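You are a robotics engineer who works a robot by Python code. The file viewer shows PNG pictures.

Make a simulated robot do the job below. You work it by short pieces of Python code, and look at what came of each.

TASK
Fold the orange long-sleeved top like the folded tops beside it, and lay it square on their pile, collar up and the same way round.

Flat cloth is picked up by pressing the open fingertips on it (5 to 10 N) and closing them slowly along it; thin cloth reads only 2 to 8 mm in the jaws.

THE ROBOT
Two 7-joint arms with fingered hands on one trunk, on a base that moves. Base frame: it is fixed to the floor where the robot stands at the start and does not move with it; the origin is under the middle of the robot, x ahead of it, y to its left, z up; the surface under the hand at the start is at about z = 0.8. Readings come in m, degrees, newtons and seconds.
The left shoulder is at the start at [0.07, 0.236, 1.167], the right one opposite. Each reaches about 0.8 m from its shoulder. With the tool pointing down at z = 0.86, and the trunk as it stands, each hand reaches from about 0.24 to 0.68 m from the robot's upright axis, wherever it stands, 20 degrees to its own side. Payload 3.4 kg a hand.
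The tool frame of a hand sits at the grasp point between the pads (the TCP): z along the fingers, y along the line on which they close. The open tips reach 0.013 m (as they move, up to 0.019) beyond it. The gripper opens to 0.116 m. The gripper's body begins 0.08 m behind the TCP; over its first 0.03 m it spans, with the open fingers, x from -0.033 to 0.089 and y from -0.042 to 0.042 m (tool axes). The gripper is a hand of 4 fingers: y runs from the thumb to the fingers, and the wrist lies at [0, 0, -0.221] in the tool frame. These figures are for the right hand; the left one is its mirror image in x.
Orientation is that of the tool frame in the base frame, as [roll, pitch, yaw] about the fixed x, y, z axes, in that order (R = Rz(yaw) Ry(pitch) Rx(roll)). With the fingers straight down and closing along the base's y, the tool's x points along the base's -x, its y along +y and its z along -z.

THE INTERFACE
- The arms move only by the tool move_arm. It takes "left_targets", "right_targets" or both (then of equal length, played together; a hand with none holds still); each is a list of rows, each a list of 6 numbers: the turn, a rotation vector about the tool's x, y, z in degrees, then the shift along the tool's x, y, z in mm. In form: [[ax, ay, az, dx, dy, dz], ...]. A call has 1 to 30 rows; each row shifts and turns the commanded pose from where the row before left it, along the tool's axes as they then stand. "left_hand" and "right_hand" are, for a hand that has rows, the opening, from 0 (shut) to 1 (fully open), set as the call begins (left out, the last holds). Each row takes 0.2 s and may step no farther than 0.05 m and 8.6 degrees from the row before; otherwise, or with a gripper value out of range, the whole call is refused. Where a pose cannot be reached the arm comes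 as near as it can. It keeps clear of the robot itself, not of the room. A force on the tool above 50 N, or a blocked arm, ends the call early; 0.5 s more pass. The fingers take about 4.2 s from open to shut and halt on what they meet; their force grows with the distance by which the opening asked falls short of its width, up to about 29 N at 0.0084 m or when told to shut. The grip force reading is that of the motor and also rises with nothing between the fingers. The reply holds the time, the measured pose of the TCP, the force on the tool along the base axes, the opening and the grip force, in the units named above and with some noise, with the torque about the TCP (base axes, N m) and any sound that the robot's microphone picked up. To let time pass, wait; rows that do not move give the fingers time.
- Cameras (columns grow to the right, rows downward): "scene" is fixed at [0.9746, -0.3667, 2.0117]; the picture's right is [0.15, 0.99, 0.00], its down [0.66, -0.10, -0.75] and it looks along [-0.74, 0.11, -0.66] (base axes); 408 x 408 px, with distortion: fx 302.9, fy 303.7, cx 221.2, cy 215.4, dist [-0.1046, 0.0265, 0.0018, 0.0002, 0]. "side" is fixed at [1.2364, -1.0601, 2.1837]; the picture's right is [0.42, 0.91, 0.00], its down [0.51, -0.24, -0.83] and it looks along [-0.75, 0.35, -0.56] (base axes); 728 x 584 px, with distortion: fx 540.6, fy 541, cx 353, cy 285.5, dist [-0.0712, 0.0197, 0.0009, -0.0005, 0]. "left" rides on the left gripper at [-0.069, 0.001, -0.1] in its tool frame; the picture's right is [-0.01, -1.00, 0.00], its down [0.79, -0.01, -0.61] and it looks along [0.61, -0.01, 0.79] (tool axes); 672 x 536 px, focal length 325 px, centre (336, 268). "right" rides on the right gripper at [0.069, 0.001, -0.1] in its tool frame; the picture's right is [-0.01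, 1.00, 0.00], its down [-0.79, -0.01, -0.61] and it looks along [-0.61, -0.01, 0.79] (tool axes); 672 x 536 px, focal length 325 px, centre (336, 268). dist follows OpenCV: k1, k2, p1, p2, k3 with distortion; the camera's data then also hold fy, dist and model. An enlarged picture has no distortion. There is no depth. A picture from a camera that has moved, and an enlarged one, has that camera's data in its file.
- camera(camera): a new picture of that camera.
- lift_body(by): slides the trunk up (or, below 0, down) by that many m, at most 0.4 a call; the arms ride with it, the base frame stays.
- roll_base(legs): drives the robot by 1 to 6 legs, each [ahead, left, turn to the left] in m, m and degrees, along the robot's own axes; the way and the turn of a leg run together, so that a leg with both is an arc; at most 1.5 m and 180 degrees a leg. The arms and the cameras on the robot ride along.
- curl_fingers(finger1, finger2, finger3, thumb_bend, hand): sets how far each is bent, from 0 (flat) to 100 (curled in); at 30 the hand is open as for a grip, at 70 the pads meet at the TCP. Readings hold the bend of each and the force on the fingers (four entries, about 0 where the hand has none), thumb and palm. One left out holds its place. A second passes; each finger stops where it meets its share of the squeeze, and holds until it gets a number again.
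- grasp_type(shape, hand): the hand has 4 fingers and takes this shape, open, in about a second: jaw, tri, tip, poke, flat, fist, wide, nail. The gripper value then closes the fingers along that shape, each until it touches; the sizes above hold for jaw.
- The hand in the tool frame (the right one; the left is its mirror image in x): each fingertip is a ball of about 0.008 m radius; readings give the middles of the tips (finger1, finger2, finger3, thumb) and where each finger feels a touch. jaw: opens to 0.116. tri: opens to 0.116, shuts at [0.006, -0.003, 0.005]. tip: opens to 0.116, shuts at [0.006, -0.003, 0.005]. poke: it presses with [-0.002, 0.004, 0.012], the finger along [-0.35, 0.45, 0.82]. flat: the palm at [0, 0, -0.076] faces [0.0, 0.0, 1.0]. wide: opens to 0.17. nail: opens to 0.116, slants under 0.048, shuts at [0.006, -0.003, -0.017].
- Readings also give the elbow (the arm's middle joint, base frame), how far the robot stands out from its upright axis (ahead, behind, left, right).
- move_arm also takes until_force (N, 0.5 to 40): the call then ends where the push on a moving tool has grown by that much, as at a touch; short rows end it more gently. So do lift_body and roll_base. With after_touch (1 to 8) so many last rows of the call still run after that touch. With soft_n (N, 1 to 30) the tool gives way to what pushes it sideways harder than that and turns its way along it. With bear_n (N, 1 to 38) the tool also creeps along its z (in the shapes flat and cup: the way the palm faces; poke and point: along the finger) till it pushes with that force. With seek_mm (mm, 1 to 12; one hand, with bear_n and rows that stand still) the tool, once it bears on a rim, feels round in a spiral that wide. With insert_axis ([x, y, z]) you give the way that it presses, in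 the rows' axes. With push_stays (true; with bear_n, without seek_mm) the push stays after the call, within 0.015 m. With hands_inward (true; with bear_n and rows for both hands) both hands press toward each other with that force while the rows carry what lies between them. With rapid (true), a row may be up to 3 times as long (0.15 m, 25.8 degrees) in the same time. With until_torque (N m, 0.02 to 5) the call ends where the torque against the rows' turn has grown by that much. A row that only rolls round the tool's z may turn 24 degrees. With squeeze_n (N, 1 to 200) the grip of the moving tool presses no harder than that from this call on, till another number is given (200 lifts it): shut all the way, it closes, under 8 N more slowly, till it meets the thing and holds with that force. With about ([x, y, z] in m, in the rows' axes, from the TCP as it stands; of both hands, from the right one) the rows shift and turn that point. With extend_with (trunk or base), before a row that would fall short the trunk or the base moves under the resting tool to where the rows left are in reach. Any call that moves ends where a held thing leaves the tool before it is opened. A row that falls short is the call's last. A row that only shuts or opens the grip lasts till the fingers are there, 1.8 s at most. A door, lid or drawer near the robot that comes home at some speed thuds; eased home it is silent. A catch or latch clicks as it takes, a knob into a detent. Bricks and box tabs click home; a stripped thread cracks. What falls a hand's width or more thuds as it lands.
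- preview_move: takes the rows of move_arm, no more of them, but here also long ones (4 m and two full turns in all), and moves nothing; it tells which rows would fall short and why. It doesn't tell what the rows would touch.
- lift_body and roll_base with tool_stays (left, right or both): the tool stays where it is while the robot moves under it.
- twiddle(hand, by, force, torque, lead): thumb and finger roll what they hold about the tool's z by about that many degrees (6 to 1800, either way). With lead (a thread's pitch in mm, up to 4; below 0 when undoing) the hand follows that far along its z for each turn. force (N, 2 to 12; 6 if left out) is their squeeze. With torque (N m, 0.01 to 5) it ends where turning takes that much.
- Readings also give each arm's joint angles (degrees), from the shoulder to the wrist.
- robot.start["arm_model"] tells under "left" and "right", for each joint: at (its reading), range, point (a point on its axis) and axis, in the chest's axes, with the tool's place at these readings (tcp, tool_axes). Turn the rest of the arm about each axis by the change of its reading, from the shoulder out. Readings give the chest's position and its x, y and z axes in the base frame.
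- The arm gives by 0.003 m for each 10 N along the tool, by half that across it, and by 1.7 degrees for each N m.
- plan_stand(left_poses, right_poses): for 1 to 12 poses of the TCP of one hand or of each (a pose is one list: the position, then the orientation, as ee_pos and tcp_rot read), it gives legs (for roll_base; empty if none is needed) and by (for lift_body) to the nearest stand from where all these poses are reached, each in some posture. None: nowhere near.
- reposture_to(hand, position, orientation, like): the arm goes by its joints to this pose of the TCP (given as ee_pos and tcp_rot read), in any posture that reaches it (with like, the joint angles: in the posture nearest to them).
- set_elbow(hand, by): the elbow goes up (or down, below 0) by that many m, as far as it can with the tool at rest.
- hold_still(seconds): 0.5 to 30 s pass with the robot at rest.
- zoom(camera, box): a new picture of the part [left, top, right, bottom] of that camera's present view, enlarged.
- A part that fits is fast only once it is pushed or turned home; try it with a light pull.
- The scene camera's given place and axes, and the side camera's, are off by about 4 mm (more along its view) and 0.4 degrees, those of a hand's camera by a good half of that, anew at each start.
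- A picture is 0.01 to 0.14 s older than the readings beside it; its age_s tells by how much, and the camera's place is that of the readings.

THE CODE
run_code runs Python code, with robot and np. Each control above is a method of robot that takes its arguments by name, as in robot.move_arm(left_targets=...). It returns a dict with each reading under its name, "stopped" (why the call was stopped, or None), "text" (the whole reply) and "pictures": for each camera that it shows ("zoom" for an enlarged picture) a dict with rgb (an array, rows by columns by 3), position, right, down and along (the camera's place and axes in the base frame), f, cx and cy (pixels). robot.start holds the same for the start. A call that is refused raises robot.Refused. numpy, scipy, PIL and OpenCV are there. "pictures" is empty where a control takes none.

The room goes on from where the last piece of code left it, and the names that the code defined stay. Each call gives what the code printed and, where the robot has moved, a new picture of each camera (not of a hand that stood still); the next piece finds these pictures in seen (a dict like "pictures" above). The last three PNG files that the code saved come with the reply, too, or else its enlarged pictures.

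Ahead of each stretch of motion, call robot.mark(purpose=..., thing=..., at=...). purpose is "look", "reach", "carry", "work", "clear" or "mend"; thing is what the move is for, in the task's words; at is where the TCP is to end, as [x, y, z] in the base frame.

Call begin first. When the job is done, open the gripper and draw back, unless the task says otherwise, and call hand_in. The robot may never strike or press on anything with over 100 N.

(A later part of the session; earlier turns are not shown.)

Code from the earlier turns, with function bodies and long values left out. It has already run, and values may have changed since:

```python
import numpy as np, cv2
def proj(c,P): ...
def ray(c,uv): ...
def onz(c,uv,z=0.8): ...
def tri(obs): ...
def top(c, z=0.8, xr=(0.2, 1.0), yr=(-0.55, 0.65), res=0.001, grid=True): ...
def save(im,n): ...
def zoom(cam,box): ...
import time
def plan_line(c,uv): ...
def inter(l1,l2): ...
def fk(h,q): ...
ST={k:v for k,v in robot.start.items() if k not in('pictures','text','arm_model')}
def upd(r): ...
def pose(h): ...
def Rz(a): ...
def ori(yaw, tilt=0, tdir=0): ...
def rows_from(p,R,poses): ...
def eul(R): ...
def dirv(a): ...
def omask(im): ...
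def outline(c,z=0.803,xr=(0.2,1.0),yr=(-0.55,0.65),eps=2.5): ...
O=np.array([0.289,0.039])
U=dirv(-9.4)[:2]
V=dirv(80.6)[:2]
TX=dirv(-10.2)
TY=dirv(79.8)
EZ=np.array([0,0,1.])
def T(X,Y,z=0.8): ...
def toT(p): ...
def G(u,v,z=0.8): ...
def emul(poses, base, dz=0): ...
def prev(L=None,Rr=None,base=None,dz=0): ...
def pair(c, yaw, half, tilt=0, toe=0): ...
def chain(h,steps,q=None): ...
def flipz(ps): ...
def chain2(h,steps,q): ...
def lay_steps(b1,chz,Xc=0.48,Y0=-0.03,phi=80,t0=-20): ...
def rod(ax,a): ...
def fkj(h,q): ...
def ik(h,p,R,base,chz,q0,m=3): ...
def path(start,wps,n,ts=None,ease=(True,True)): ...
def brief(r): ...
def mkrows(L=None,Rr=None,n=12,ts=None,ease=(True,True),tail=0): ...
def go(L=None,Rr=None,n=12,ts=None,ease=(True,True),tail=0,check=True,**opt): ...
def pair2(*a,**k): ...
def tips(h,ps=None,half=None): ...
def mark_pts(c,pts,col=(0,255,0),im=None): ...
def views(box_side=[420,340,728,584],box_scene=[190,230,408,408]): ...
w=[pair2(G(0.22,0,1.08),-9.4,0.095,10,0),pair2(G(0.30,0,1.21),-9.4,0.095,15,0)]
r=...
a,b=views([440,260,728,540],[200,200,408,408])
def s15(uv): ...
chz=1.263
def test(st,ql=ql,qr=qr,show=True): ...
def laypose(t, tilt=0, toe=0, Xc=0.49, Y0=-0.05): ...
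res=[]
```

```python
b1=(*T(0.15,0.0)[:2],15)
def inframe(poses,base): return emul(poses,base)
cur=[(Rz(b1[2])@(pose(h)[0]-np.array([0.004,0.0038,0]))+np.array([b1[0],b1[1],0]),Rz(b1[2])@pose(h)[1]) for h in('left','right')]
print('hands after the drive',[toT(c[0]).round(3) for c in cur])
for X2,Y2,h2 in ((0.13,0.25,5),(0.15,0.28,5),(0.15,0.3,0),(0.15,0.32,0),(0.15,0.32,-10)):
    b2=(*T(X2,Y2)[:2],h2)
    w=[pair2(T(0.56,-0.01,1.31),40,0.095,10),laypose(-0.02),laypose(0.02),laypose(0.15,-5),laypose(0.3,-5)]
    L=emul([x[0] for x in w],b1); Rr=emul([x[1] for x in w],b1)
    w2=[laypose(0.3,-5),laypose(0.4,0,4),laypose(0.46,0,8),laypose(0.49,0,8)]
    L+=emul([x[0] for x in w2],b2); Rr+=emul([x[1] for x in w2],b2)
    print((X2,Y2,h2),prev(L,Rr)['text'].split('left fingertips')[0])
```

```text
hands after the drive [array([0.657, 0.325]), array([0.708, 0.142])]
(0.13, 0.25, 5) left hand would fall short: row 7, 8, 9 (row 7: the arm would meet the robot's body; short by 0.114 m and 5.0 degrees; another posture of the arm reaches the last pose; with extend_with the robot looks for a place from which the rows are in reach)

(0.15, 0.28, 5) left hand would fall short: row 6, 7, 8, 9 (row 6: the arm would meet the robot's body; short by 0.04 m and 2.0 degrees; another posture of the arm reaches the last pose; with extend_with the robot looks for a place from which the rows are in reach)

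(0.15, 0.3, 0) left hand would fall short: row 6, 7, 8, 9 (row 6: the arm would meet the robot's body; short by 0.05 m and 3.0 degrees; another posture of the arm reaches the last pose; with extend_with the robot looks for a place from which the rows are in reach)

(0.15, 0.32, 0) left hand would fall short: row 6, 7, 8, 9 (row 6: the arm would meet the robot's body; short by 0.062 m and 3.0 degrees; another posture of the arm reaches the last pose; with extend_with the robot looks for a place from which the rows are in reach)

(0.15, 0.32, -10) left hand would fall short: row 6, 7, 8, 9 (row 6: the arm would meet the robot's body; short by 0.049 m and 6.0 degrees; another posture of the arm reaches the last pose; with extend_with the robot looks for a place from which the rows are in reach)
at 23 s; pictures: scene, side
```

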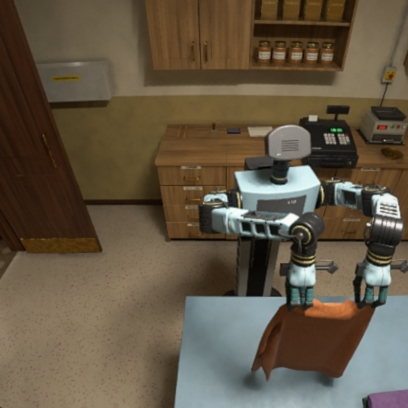

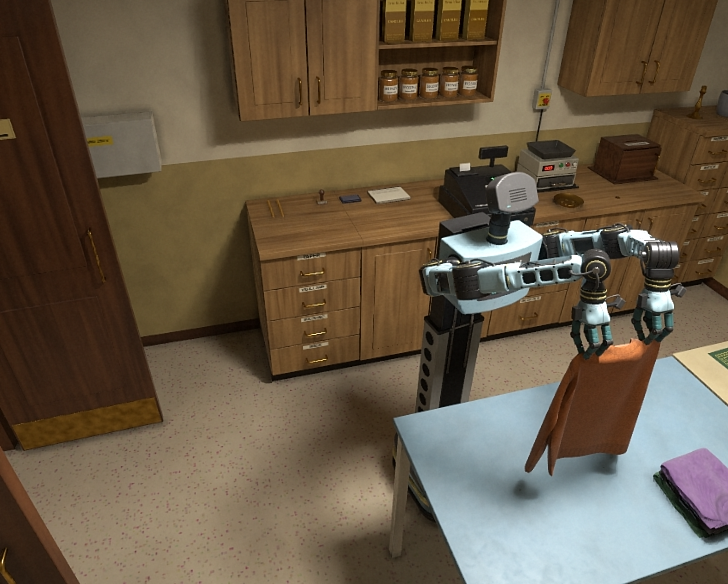

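```python
def ok(w,base=None,dz=0,pre=None):
    L=[x[0] for x in w]; Rr=[x[1] for x in w]
    if base is not None: L=emul(L,base,dz); Rr=emul(Rr,base,dz)
    if pre: L=pre[0]+L; Rr=pre[1]+Rr
    t=prev(L,Rr)['text'].split('left fingertips')[0].split('right fingertips')[0].strip()
    return t
import re
def short(t): return 'OK' if 'every row' in t else ' | '.join(re.findall(r'(\w+ hand would fall short: row [\d, ]+\(row \d+: [^;]*; short by [^;)]*)',t)).replace('hand would fall short','')
for X,Y,hd in ((0,0,0),(0.05,0,10),(0.08,0,10),(0.1,0,15),(0.1,-0.04,15),(0.15,0,15)):
    b=(*T(X,Y)[:2],hd)
    w=[pair2(T(0.54,0.0,1.31),35,0.095,10),laypose(-0.02),laypose(0.02),laypose(0.1),laypose(0.2,0),laypose(0.25,0),laypose(0.3,0)]
    print((X,Y,hd),short(ok(w,b)))
b=(*T(0.15,0)[:2],15); w=[pair2(T(0.54,0.0,1.31),35,0.095,10),laypose(-0.02),laypose(0.1),laypose(0.25,0)]
pre=(emul([x[0] for x in w],b),emul([x[1] for x in w],b))
for X2 in (0.08,0.11):
  for Y2 in (0.26,0.33,0.4):
    for h2 in (-10,5,20):
        w2=[laypose(0.25),laypose(0.32),laypose(0.4,0,4),laypose(0.47,0,8)]
        print((X2,Y2,h2),short(ok(w2,(*T(X2,Y2)[:2],h2),0,pre)))
```

```text
(0, 0, 0) right : row 5, 6, 7 (row 5: the arm is stretched; short by 0.068 m and 0.0 degrees
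(0.05, 0, 10) left : row 2 (row 2: the arm would meet the robot's body; short by 0.05 m and 15.0 degrees | right : row 7 (row 7: joint 2 at its end (1 is at the shoulder); short by 0.031 m and 0.0 degrees
(0.08, 0, 10) left : row 2 (row 2: the arm would meet the robot's body; short by 0.015 m and 4.0 degrees
(0.1, 0, 15) left : row 2, 3 (row 2: the arm would meet the robot's body; short by 0.065 m and 18.0 degrees
(0.1, -0.04, 15) OK
(0.15, 0, 15) OK
(0.08, 0.26, -10) left : row 7, 8 (row 7: joint 3, 7 at its end (1 is at the shoulder); short by 0.068 m and 2.0 degrees | right : row 8 (row 8: the arm would meet the robot's body; short by 0.079 m and 4.0 degrees
(0.08, 0.26, 5) OK
(0.08, 0.26, 20) left : row 5 (row 5: the arm would meet the robot's body; short by 0.053 m and 1.0 degrees
(0.08, 0.33, -10) left : row 5, 6, 7, 8 (row 5: the arm would meet the robot's body; short by 0.018 m and 2.0 degrees | right : row 8 (row 8: the arm would meet the robot's body; short by 0.015 m and 1.0 degrees
(0.08, 0.33, 5) left : row 5, 6 (row 5: the arm would meet the robot's body; short by 0.046 m and 2.0 degrees
(0.08, 0.33, 20) left : row 5, 6 (row 5: the arm would meet the robot's body; short by 0.123 m and 1.0 degrees
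(0.08, 0.4, -10) left : row 5, 6, 7, 8 (row 5: the arm would meet the robot's body; short by 0.062 m and 5.0 degrees
(0.08, 0.4, 5) left : row 5, 6, 7 (row 5: the arm would meet the robot's body; short by 0.121 m and 3.0 degrees
(0.08, 0.4, 20) left : row 5, 6, 7, 8 (row 5: the arm would meet the robot's body; short by 0.178 m and 2.0 degrees
(0.11, 0.26, -10) left : row 6, 7, 8 (row 6: the arm would meet the robot's body; short by 0.031 m and 0.0 degrees | right : row 8 (row 8: joint 2 at its end (1 is at the shoulder); short by 0.053 m and 3.0 degrees
(0.11, 0.26, 5) left : row 5, 8 (row 5: the arm would meet the robot's body; short by 0.009 m and 0.0 degrees
(0.11, 0.26, 20) left : row 5 (row 5: the arm would meet the robot's body; short by 0.049 m and 1.0 degrees
(0.11, 0.33, -10) left : row 5, 6, 7, 8 (row 5: the arm would meet the robot's body; short by 0.039 m and 5.0 degrees | right : row 8 (row 8: the arm would meet the other arm; short by 0.017 m and 1.0 degrees
(0.11, 0.33, 5) left : row 5, 6, 7, 8 (row 5: the arm would meet the robot's body; short by 0.07 m and 3.0 degrees
(0.11, 0.33, 20) left : row 5, 6, 7 (row 5: the arm would meet the robot's body; short by 0.118 m and 1.0 degrees
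(0.11, 0.4, -10) left : row 5, 6, 7, 8 (row 5: the arm would meet the robot's body; short by 0.086 m and 8.0 degrees
(0.11, 0.4, 5) left : row 5, 6, 7, 8 (row 5: the arm would meet the robot's body; short by 0.133 m and 3.0 degrees
(0.11, 0.4, 20) left : row 5, 6, 7, 8 (row 5: the arm would meet the robot's body; short by 0.189 m and 3.0 degrees
at 23 s; pictures: scene, side
```

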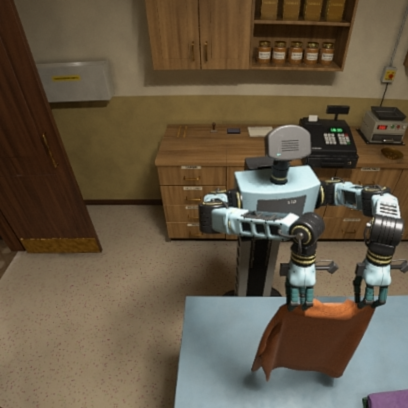

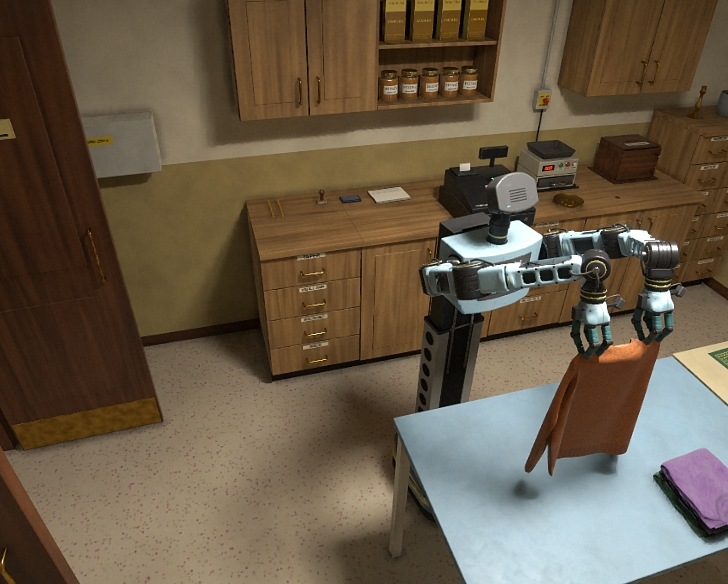

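```python
for Y0 in (-0.05,-0.08,-0.11):
    w=[pair2(T(0.54,0.02,1.31),35,0.095,10),laypose(-0.02,Y0=Y0),laypose(0.02,Y0=Y0),laypose(0.1,Y0=Y0),laypose(0.15,Y0=Y0),laypose(0.18,Y0=Y0),laypose(0.21,Y0=Y0),laypose(0.24,Y0=Y0)]
    print(Y0,short(ok(w)))
Y0=-0.08
w=[pair2(T(0.54,0.02,1.31),35,0.095,10),laypose(-0.02,Y0=Y0),laypose(0.02,Y0=Y0),laypose(0.17,Y0=Y0)]
pre=([x[0] for x in w],[x[1] for x in w])
for X2 in (0.07,0.09):
  for Y2 in (0.17,0.2,0.23):
    for h2 in (0,5,10):
        w2=[laypose(0.17,Y0=Y0),laypose(0.28,Y0=Y0),laypose(0.4,0,4,Y0=Y0),laypose(0.47,0,8,Y0=Y0),laypose(0.5,0,8,Y0=Y0)]
        print((X2,Y2,h2),short(ok(w2,(*T(X2,Y2)[:2],h2),0,pre)))
```

```text
-0.05 right : row 6, 7, 8 (row 6: the arm is stretched; short by 0.022 m and 0.0 degrees
-0.08 left : row 2 (row 2: the arm would meet the robot's body; short by 0.052 m and 12.0 degrees | right : row 7, 8 (row 7: the arm is stretched; short by 0.018 m and 0.0 degrees
-0.11 left : row 2, 3 (row 2: the arm would meet the robot's body; short by 0.095 m and 19.0 degrees | right : row 8 (row 8: the arm is stretched; short by 0.012 m and 0.0 degrees
(0.07, 0.17, 0) left : row 2 (row 2: the arm would meet the robot's body; short by 0.052 m and 12.0 degrees | right : row 8, 9 (row 8: the arm is stretched; short by 0.081 m and 4.0 degrees
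(0.07, 0.17, 5) left : row 2 (row 2: the arm would meet the robot's body; short by 0.052 m and 12.0 degrees | right : row 8, 9 (row 8: the arm is stretched; short by 0.052 m and 2.0 degrees
(0.07, 0.17, 10) left : row 2 (row 2: the arm would meet the robot's body; short by 0.052 m and 12.0 degrees | right : row 8, 9 (row 8: the arm is stretched; short by 0.024 m and 1.0 degrees
(0.07, 0.2, 0) left : row 2 (row 2: the arm would meet the robot's body; short by 0.052 m and 12.0 degrees | right : row 8, 9 (row 8: the arm is stretched; short by 0.054 m and 3.0 degrees
(0.07, 0.2, 5) left : row 2, 5 (row 2: the arm would meet the robot's body; short by 0.052 m and 12.0 degrees | right : row 8, 9 (row 8: the arm is stretched; short by 0.024 m and 1.0 degrees
(0.07, 0.2, 10) left : row 2, 5 (row 2: the arm would meet the robot's body; short by 0.052 m and 12.0 degrees | right : row 9 (row 9: the arm is stretched; short by 0.027 m and 0.0 degrees
(0.07, 0.23, 0) left : row 2, 5 (row 2: the arm would meet the robot's body; short by 0.052 m and 12.0 degrees | right : row 8, 9 (row 8: the arm would meet the robot's body; short by 0.026 m and 1.0 degrees
(0.07, 0.23, 5) left : row 2, 5 (row 2: the arm would meet the robot's body; short by 0.052 m and 12.0 degrees | right : row 9 (row 9: the arm is stretched; short by 0.028 m and 0.0 degrees
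(0.07, 0.23, 10) left : row 2, 5, 6 (row 2: the arm would meet the robot's body; short by 0.052 m and 12.0 degrees
(0.09, 0.17, 0) left : row 2, 7 (row 2: the arm would meet the robot's body; short by 0.052 m and 12.0 degrees | right : row 8, 9 (row 8: joint 2 at its end (1 is at the shoulder); short by 0.064 m and 3.0 degrees
(0.09, 0.17, 5) left : row 2 (row 2: the arm would meet the robot's body; short by 0.052 m and 12.0 degrees | right : row 8, 9 (row 8: the arm would meet the robot's body; short by 0.035 m and 2.0 degrees
(0.09, 0.17, 10) left : row 2 (row 2: the arm would meet the robot's body; short by 0.052 m and 12.0 degrees | right : row 8, 9 (row 8: the arm is stretched; short by 0.01 m and 0.0 degrees
(0.09, 0.2, 0) left : row 2, 7, 8 (row 2: the arm would meet the robot's body; short by 0.052 m and 12.0 degrees | right : row 8, 9 (row 8: the arm would meet the robot's body; short by 0.036 m and 2.0 degrees
(0.09, 0.2, 5) left : row 2, 5 (row 2: the arm would meet the robot's body; short by 0.052 m and 12.0 degrees | right : row 8, 9 (row 8: the arm is stretched; short by 0.008 m and 0.0 degrees
(0.09, 0.2, 10) left : row 2, 5 (row 2: the arm would meet the robot's body; short by 0.052 m and 12.0 degrees | right : row 9 (row 9: the arm is stretched; short by 0.01 m and 0.0 degrees
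(0.09, 0.23, 0) left : row 2, 5, 6, 7, 8 (row 2: the arm would meet the robot's body; short by 0.052 m and 12.0 degrees | right : row 8, 9 (row 8: joint 2 at its end (1 is at the shoulder); short by 0.008 m and 0.0 degrees
(0.09, 0.23, 5) left : row 2, 5, 6 (row 2: the arm would meet the robot's body; short by 0.052 m and 12.0 degrees | right : row 9 (row 9: the arm is stretched; short by 0.009 m and 0.0 degrees
(0.09, 0.23, 10) left : row 2, 5, 6 (row 2: the arm would meet the robot's body; short by 0.052 m and 12.0 degrees
at 23 s; pictures: scene, side
```

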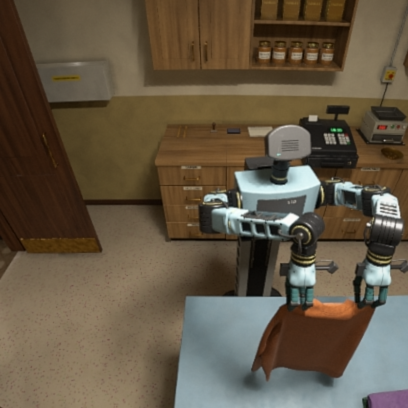

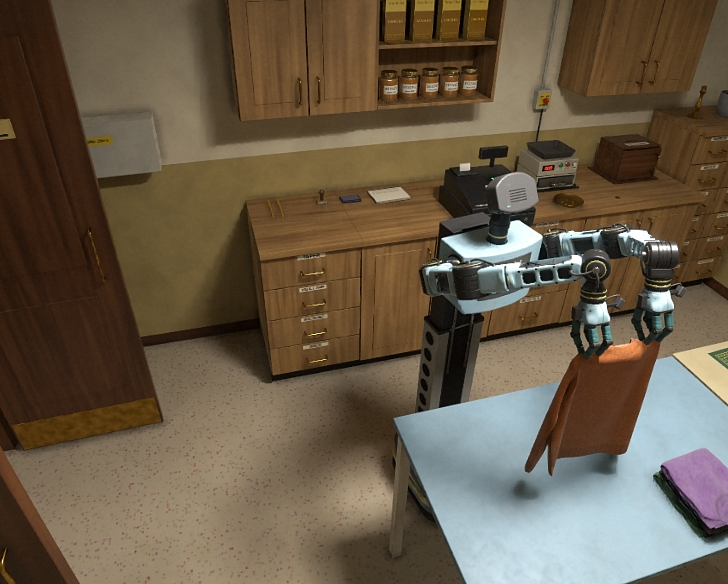

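```python
for Y0,tl in ((-0.14,-15),(-0.14,-20),(-0.12,-15)):
  w=[pair2(T(0.54,0.02,1.31),35,0.095,10),pair2(T(0.49,Y0+0.04,1.285),75,0.095,tl*0.4),laypose(0.02,tl,Y0=Y0),laypose(0.1,tl*0.7,Y0=Y0),laypose(0.2,0,Y0=Y0),laypose(0.10-Y0,0,Y0=Y0)]
  print(Y0,tl,short(ok(w)))
Y0=-0.14; w=[pair2(T(0.54,0.02,1.31),35,0.095,10),pair2(T(0.49,Y0+0.04,1.285),75,0.095,-8),laypose(0.02,-20,Y0=Y0),laypose(0.1,-14,Y0=Y0),laypose(0.24,0,Y0=Y0)]
pre=([x[0] for x in w],[x[1] for x in w])
for X2 in (0.07,0.085):
  for Y2 in (0.14,0.17,0.19):
    for h2 in (3,7):
        w2=[laypose(0.24,Y0=Y0),laypose(0.32,Y0=Y0),laypose(0.4,0,4,Y0=Y0),laypose(0.47,0,8,Y0=Y0),laypose(0.5,0,8,Y0=Y0)]
        print((X2,Y2,h2),short(ok(w2,(*T(X2,Y2)[:2],h2),0,pre)))
```

```text
-0.14 -15 OK
-0.14 -20 OK
-0.12 -15 OK
(0.07, 0.14, 3) right : row 9, 10 (row 9: the arm would meet the robot's body; short by 0.036 m and 2.0 degrees
(0.07, 0.14, 7) right : row 9, 10 (row 9: the arm is stretched; short by 0.013 m and 1.0 degrees
(0.07, 0.17, 3) right : row 9, 10 (row 9: joint 2 at its end (1 is at the shoulder); short by 0.008 m and 0.0 degrees
(0.07, 0.17, 7) right : row 10 (row 10: joint 2 at its end (1 is at the shoulder); short by 0.014 m and 0.0 degrees
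(0.07, 0.19, 3) right : row 10 (row 10: the arm is stretched; short by 0.02 m and 0.0 degrees
(0.07, 0.19, 7) OK
(0.085, 0.14, 3) right : row 9, 10 (row 9: the arm would meet the robot's body; short by 0.023 m and 1.0 degrees
(0.085, 0.14, 7) right : row 10 (row 10: the arm is stretched; short by 0.031 m and 0.0 degrees
(0.085, 0.17, 3) right : row 10 (row 10: joint 2 at its end (1 is at the shoulder); short by 0.025 m and 0.0 degrees
(0.085, 0.17, 7) OK
(0.085, 0.19, 3) left : row 6 (row 6: the arm would meet the robot's body; short by 0.004 m and 0.0 degrees | right : row 10 (row 10: joint 2 at its end (1 is at the shoulder); short by 0.005 m and 0.0 degrees
(0.085, 0.19, 7) left : row 6 (row 6: the arm would meet the robot's body; short by 0.006 m and 0.0 degrees
at 23 s; pictures: scene, side
```

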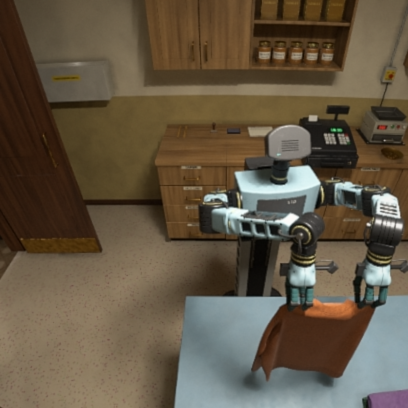

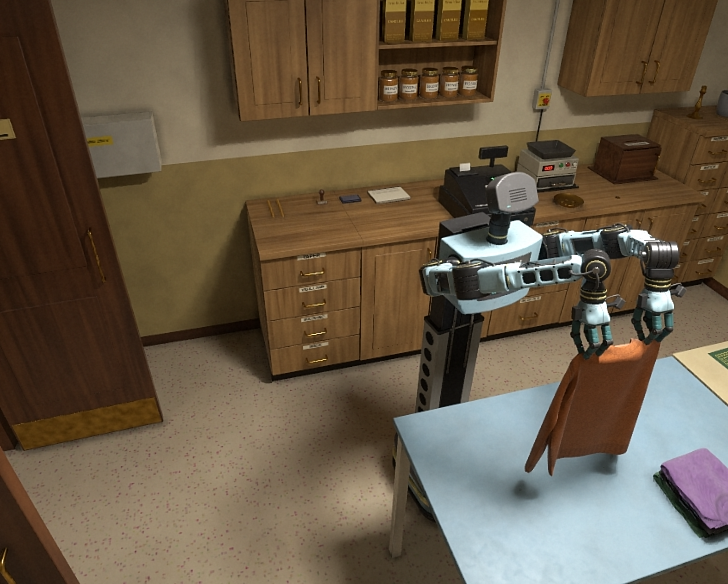

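```python
Y0=-0.14
def laypose(t,tilt=0,toe=0,Xc=0.49,Y0=-0.14):
    h=np.interp(t,[-0.02,0.02,0.08,0.14,0.24,0.40,0.46],[0.468,0.44,0.40,0.345,0.24,0.08,0.026])
    return pair2(T(Xc,Y0+t,0.8+h),79.8,0.095,tilt,toe)
w=[pair2(T(0.54,0.0,1.305),35,0.095,5),pair2(T(0.495,-0.105,1.285),72,0.095,-10),laypose(-0.02,-22)]
robot.mark(purpose='work',thing='orange top: lay it face down',at=[float(x) for x in T(0.49,0.33,0.826)])
r=go([x[0] for x in w],[x[1] for x in w],n=26)
if r: a,b=views([420,270,708,560],[190,200,408,408])
```

```text
t 29.4 stopped: None
l [0.359, -0.2289, 1.2687] [158.2, -0.2, -10.3] F [1.1, -0.3, -2.3] w 0.0003 gf 28.8 ff [0.1, 0.0, 0.1, 0.0, 0.0, 0.0] q [125.1, -14.8, -89.4, 59.6, -48.1, 79.1, 156.9]
r [0.545, -0.2617, 1.2694] [-157.7, -0.1, 169.6] F [-0.9, -0.4, -1.7] w 0.0007 gf 29.1 ff [0.1, 0.1, 0.1, 0.0, 0.1, 0.0] q [126.2, 21.3, -115.1, 57.3, 105.3, -114.0, -53.5]
base [0.004, 0.0038, 0.0] chest z 1.2625
at 29 s; pictures: scene, right, left, side, a1.png, a2.png
```

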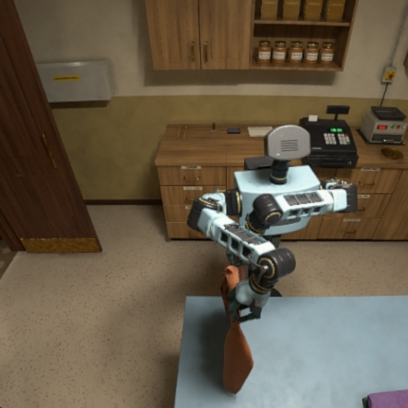

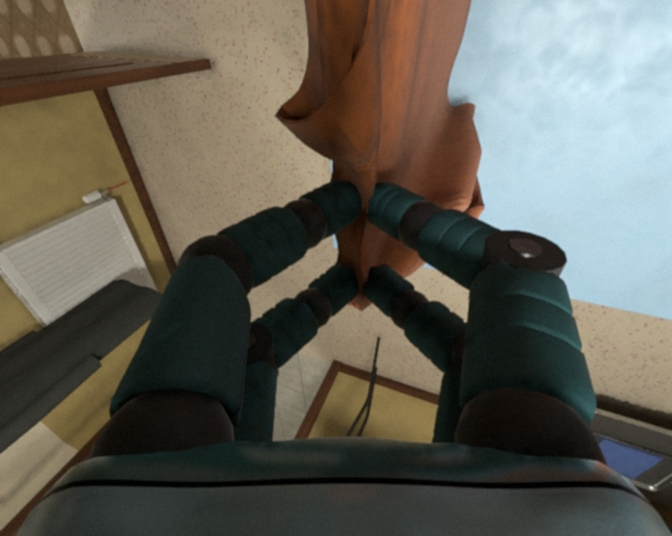

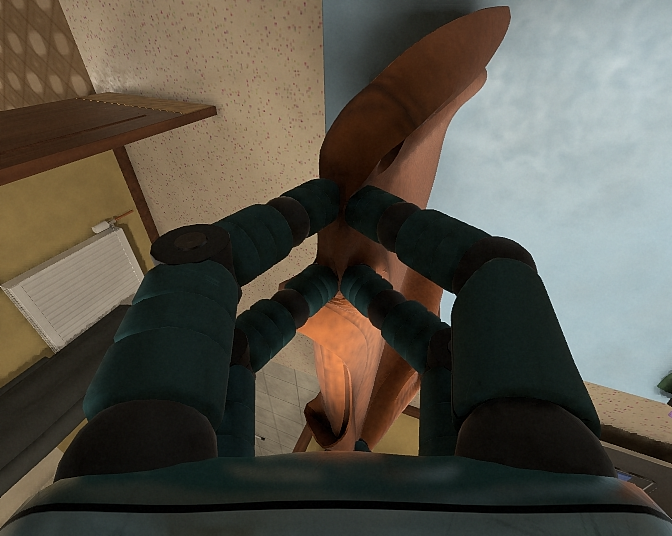

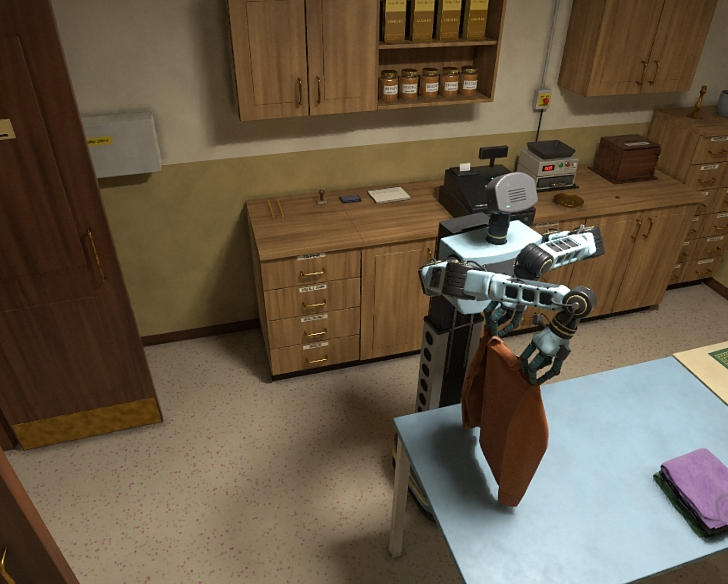

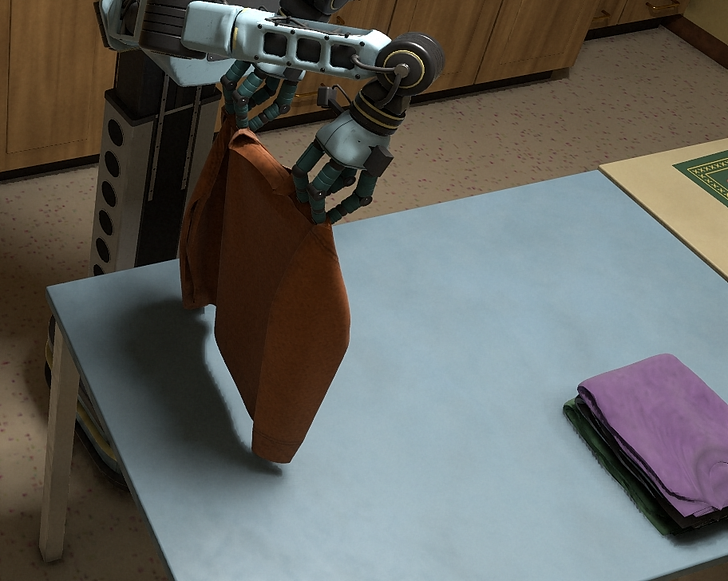

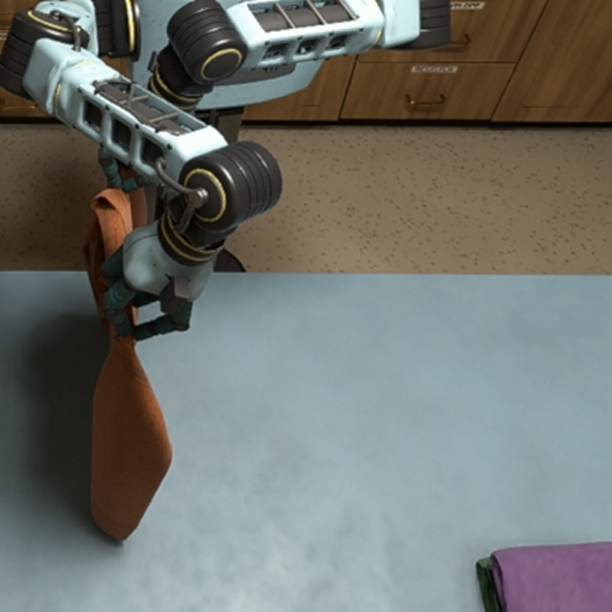

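```python
time.sleep(3.5)
a=zoom('side',[440,320,600,520]); save(a['rgb'],'a1.png')
l=robot.camera(camera='left')['pictures']['left']; rr=robot.camera(camera='right')['pictures']['right']
def gam(im,g=0.6): return (255*(im/255.)**g).astype(np.uint8)
save(gam(a['rgb']),'a1.png')
save(np.hstack([gam(l['rgb']),gam(rr['rgb'])]),'a2.png')
b=zoom('scene',[180,255,330,405]); save(cv2.resize(gam(b['rgb']),None,fx=1.5,fy=1.5,interpolation=cv2.INTER_CUBIC),'a3.png')
```

```text
at 33 s; pictures: a1.png, a2.png, a3.png
```

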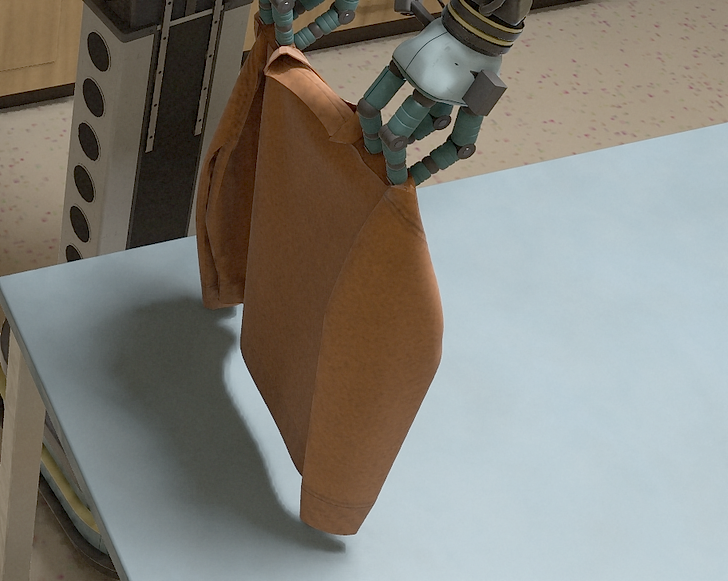

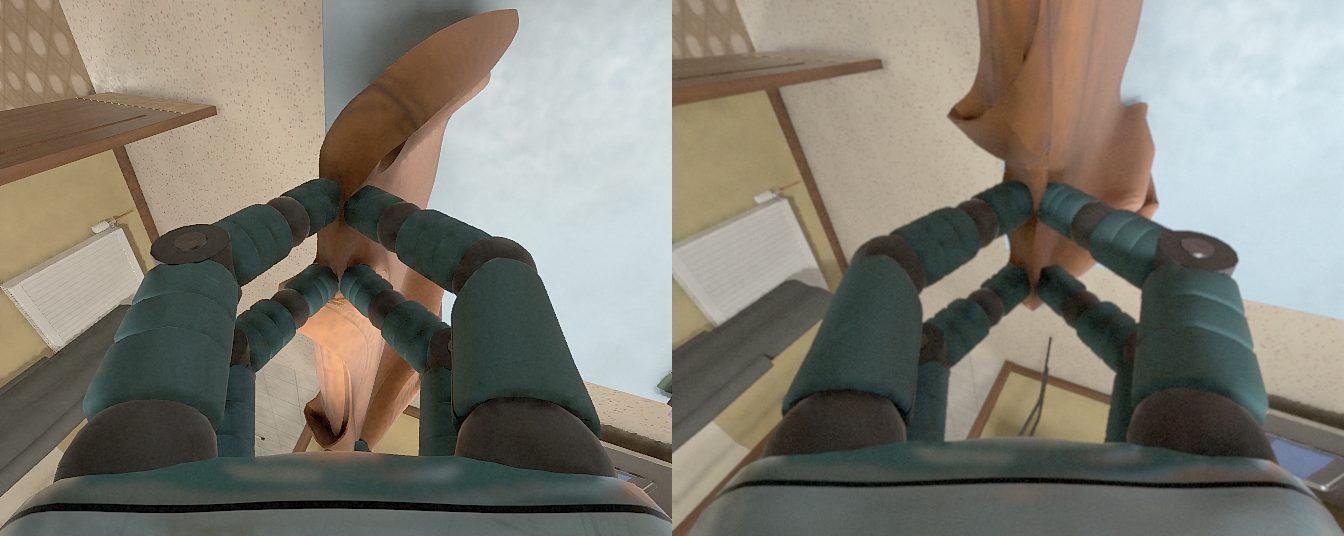

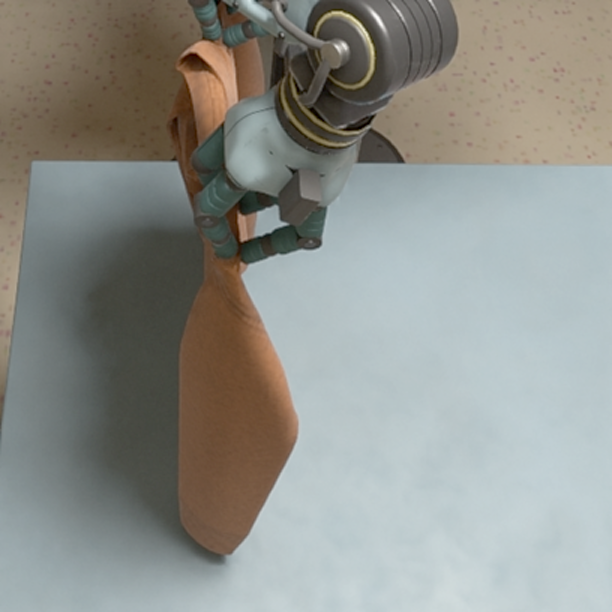

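```python
for n,ua,ub in [('armpit far',(443,345),(298,430)),('cuff far front',(357,534),(232,554)),('cuff far back',(301,518),(181,520))]:
    P,e=tri([(a,ua),(b,s15(ub))]); print(n,toT(P).round(3),P[2].round(3),np.round(e,4))
for tl,Yh in ((10,-0.03),(15,-0.02),(20,0.0)):
    w=[pair2(T(0.49,Yh,1.272),79.8,0.095,tl),pair2(T(0.49,Yh+0.04,1.24),79.8,0.095,tl),pair2(T(0.49,Yh+0.10,1.2),79.8,0.095,tl*0.8),pair2(T(0.49,Yh+0.17,1.14),79.8,0.095,tl*0.6),pair2(T(0.49,Yh+0.21,1.1),79.8,0.095,tl*0.6)]
    print(tl,Yh,short(ok(w)))
```

```text
armpit far [ 0.646 -0.099] 1.076 [0.0009 0.0009]
cuff far front [ 0.653 -0.14 ] 0.817 [0.0018 0.0018]
cuff far back [ 0.627 -0.187] 0.823 [0.0009 0.0009]
10 -0.03 right : row 4, 5 (row 4: the arm is stretched; short by 0.022 m and 1.0 degrees
15 -0.02 right : row 4, 5 (row 4: the arm is stretched; short by 0.019 m and 1.0 degrees
20 0.0 right : row 4, 5 (row 4: the arm is stretched; short by 0.026 m and 1.0 degrees
at 33 s; pictures: scene, side
```

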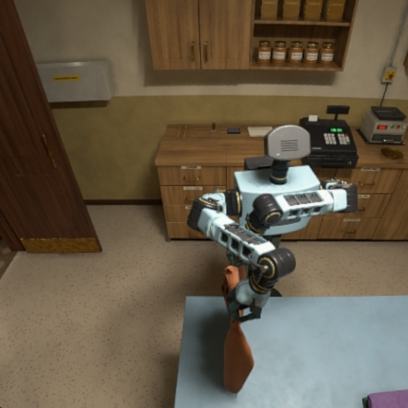

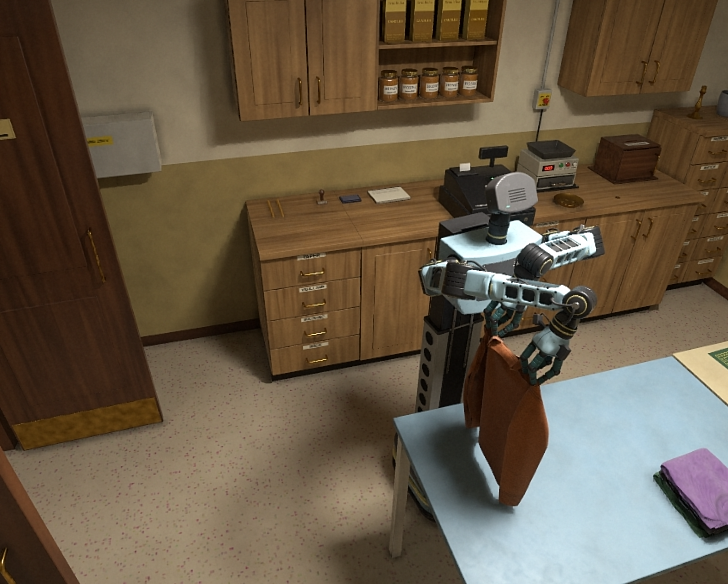

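```python
w=[pair2(T(0.49,-0.105,1.256),79.8,0.095,-9),pair2(T(0.49,-0.055,1.24),79.8,0.095,3),pair2(T(0.49,0.005,1.205),79.8,0.095,9),pair2(T(0.49,0.07,1.158),79.8,0.095,10),pair2(T(0.49,0.125,1.108),79.8,0.095,10)]
r=go([x[0] for x in w],[x[1] for x in w],n=22)
if r: a,b=views([430,290,690,540],[190,220,400,408])
```

```text
t 38.3 stopped: None
l [0.4103, 0.0536, 1.107] [-170.5, 0.1, -10.3] F [0.3, 0.8, 0.7] w 0.0007 gf 29.0 ff [0.0, 0.0, 0.1, 0.0, 0.1, 0.0] q [124.5, 17.6, -113.9, 104.1, -63.9, 80.9, 155.2]
r [0.5983, 0.0204, 1.11] [169.7, 0.2, 169.7] F [-1.1, 1.1, -0.2] w 0.001 gf 29.2 ff [0.0, 0.0, 0.0, 0.0, 0.1, 0.1] q [102.1, -3.1, -102.6, 38.3, 114.1, -83.3, -39.8]
base [0.004, 0.0038, 0.0] chest z 1.2624
at 38 s; pictures: scene, right, left, side, a1.png, a2.png
```

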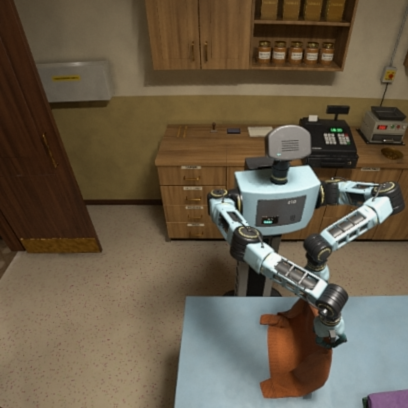

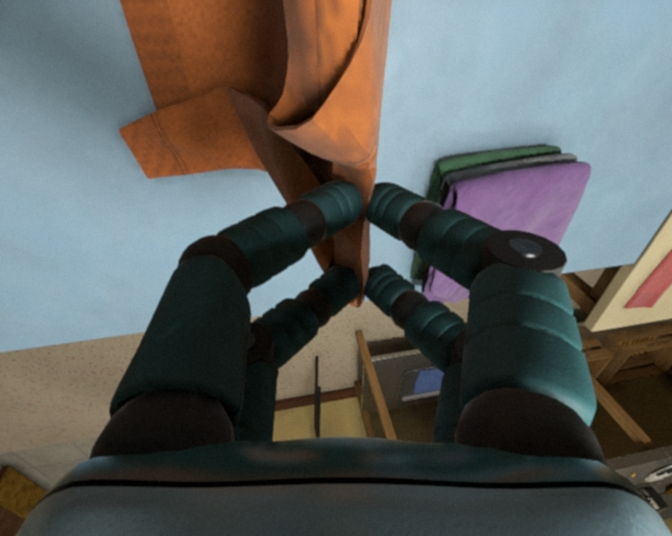

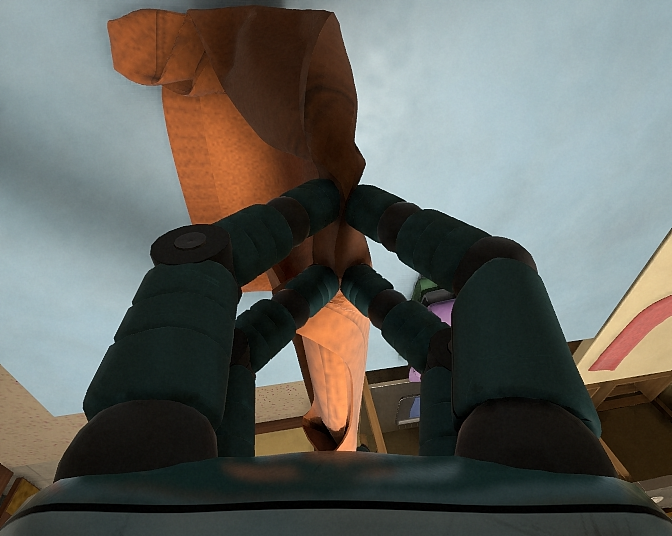

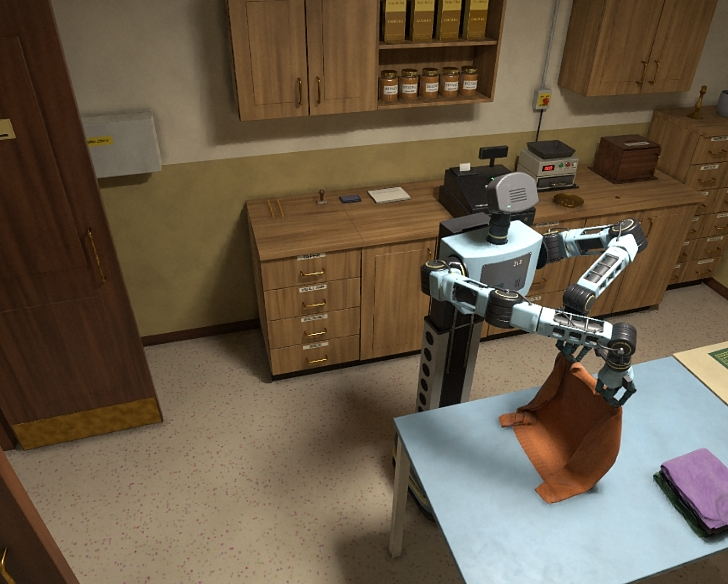

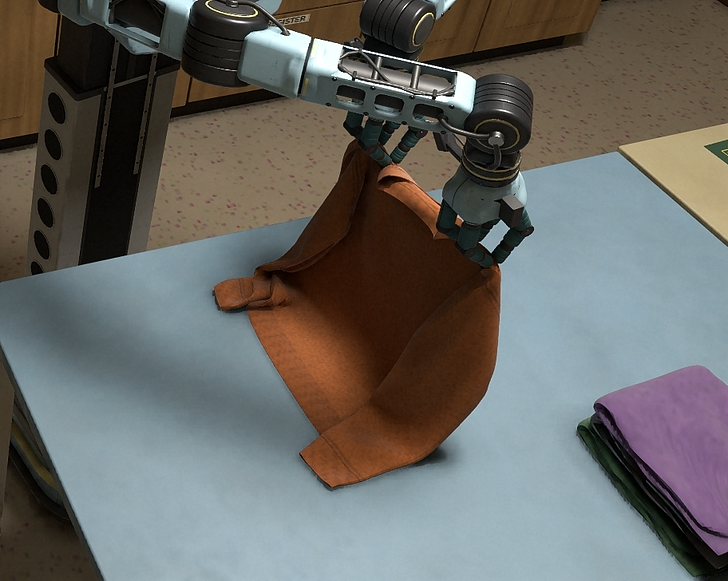

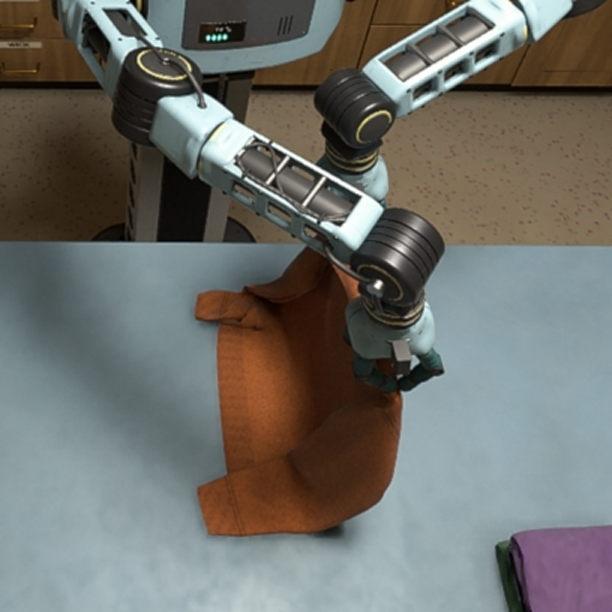

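```python
def leg_to(x,y,hd):
    bx,by,bh=ST['robot x, y, heading']; d=(Rz(-bh)@np.array([x-bx,y-by,0]))[:2]; th=np.radians(hd-bh)
    if abs(th)>1e-4:
        Vm=np.array([[np.sin(th),-(1-np.cos(th))],[1-np.cos(th),np.sin(th)]])/th; d=np.linalg.solve(Vm,d)
    return [float(d[0]),float(d[1]),float(hd-bh)]
def lay2(Y,h,tl,toe=0): return pair2(T(0.49,Y,0.8+h),79.8,0.095,tl,toe)
w=[lay2(0.125,0.308,10),lay2(0.22,0.215,8),lay2(0.31,0.125,6),lay2(0.37,0.06,5,4),lay2(0.405,0.03,5,8)]
for X2,Y2,h2 in ((0.08,0.19,7),(0.075,0.2,8),(0.07,0.21,8),(0.075,0.22,7)):
    print((X2,Y2,h2),short(ok(w,(*T(X2,Y2)[:2],h2))))
```

```text
(0.08, 0.19, 7) right : row 5 (row 5: the arm is stretched; short by 0.01 m and 1.0 degrees
(0.075, 0.2, 8) left : row 1 (row 1: the arm would meet the robot's body; short by 0.011 m and 0.0 degrees
(0.07, 0.21, 8) left : row 1 (row 1: joint 2, 7 at its end (1 is at the shoulder); short by 0.022 m and 1.0 degrees
(0.075, 0.22, 7) left : row 1 (row 1: the arm would meet the robot's body; short by 0.032 m and 1.0 degrees
at 38 s; pictures: scene, side
```

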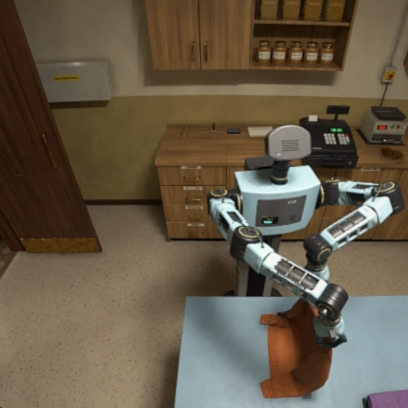

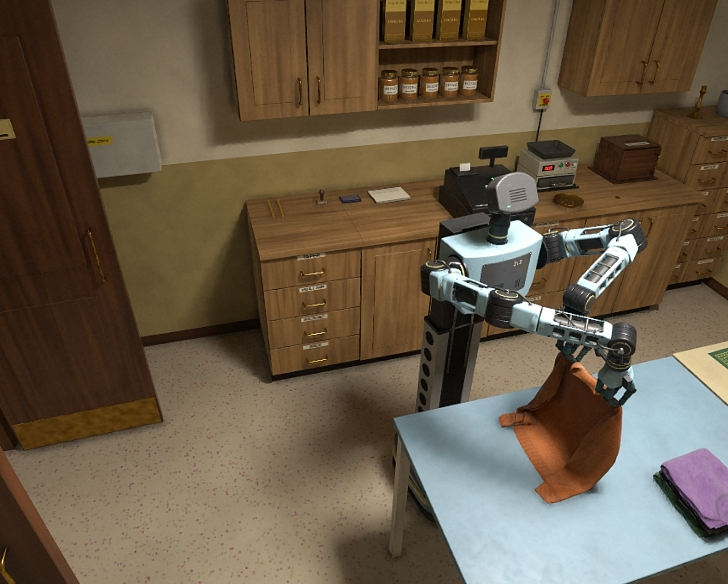

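```python
lg=leg_to(*T(0.08,0.187)[:2],7); print(lg)
r=upd(robot.roll_base(legs=[lg],tool_stays='both')); brief(r)
print(toT(np.array(ST['robot x, y, heading'])),[toT(pose(h)[0]).round(3) for h in('left','right')])
w=[lay2(0.22,0.22,10),lay2(0.31,0.135,9),lay2(0.355,0.085,8,3)]
r=go([x[0] for x in w],[x[1] for x in w],n=16)
if r: a,b=views([460,320,728,540],[220,240,408,408])
```

```text
[0.11786142682592109, 0.15928295960738917, 7.0]
t 42.9 stopped: None
l [0.411, 0.0517, 1.107] [-170.3, 0.1, -10.2] F [0.4, 1.3, 0.1] w 0.0007 gf 29.1 ff [0.1, 0.0, 0.1, 0.1, 0.0, 0.1] q [123.8, -13.9, -102.5, 88.7, -57.2, 82.1, 167.7]
r [0.598, 0.0179, 1.1099] [169.5, 0.2, 169.8] F [-0.3, 0.5, -0.3] w 0.001 gf 28.9 ff [0.1, 0.1, 0.1, 0.1, 0.0, 0.0] q [115.4, 47.9, -109.9, 101.1, 110.3, -76.7, -24.9]
base [0.0926, 0.1383, 6.1] chest z 1.2622
[0.06664569 0.1525123 ] [array([0.395, 0.124]), array([0.585, 0.124])]
t 46.6 stopped: None
l [0.4513, 0.2807, 0.8851] [-172.2, 0.5, -13.2] F [0.0, 0.3, 0.8] w 0.0007 gf 29.4 ff [0.1, 0.0, 0.0, 0.1, 0.0, 0.1] q [103.4, 18.9, -133.4, 113.1, -95.6, 57.1, 162.8]
r [0.6391, 0.2477, 0.8845] [172.1, 0.2, 172.6] F [-0.7, 0.4, 0.5] w 0.001 gf 28.7 ff [0.1, 0.0, 0.0, 0.1, 0.0, 0.0] q [80.6, -8.2, -112.5, 39.8, 104.5, -62.3, -30.5]
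base [0.0926, 0.1383, 6.1] chest z 1.2619
at 47 s; pictures: scene, right, left, side, a1.png, a2.png
```

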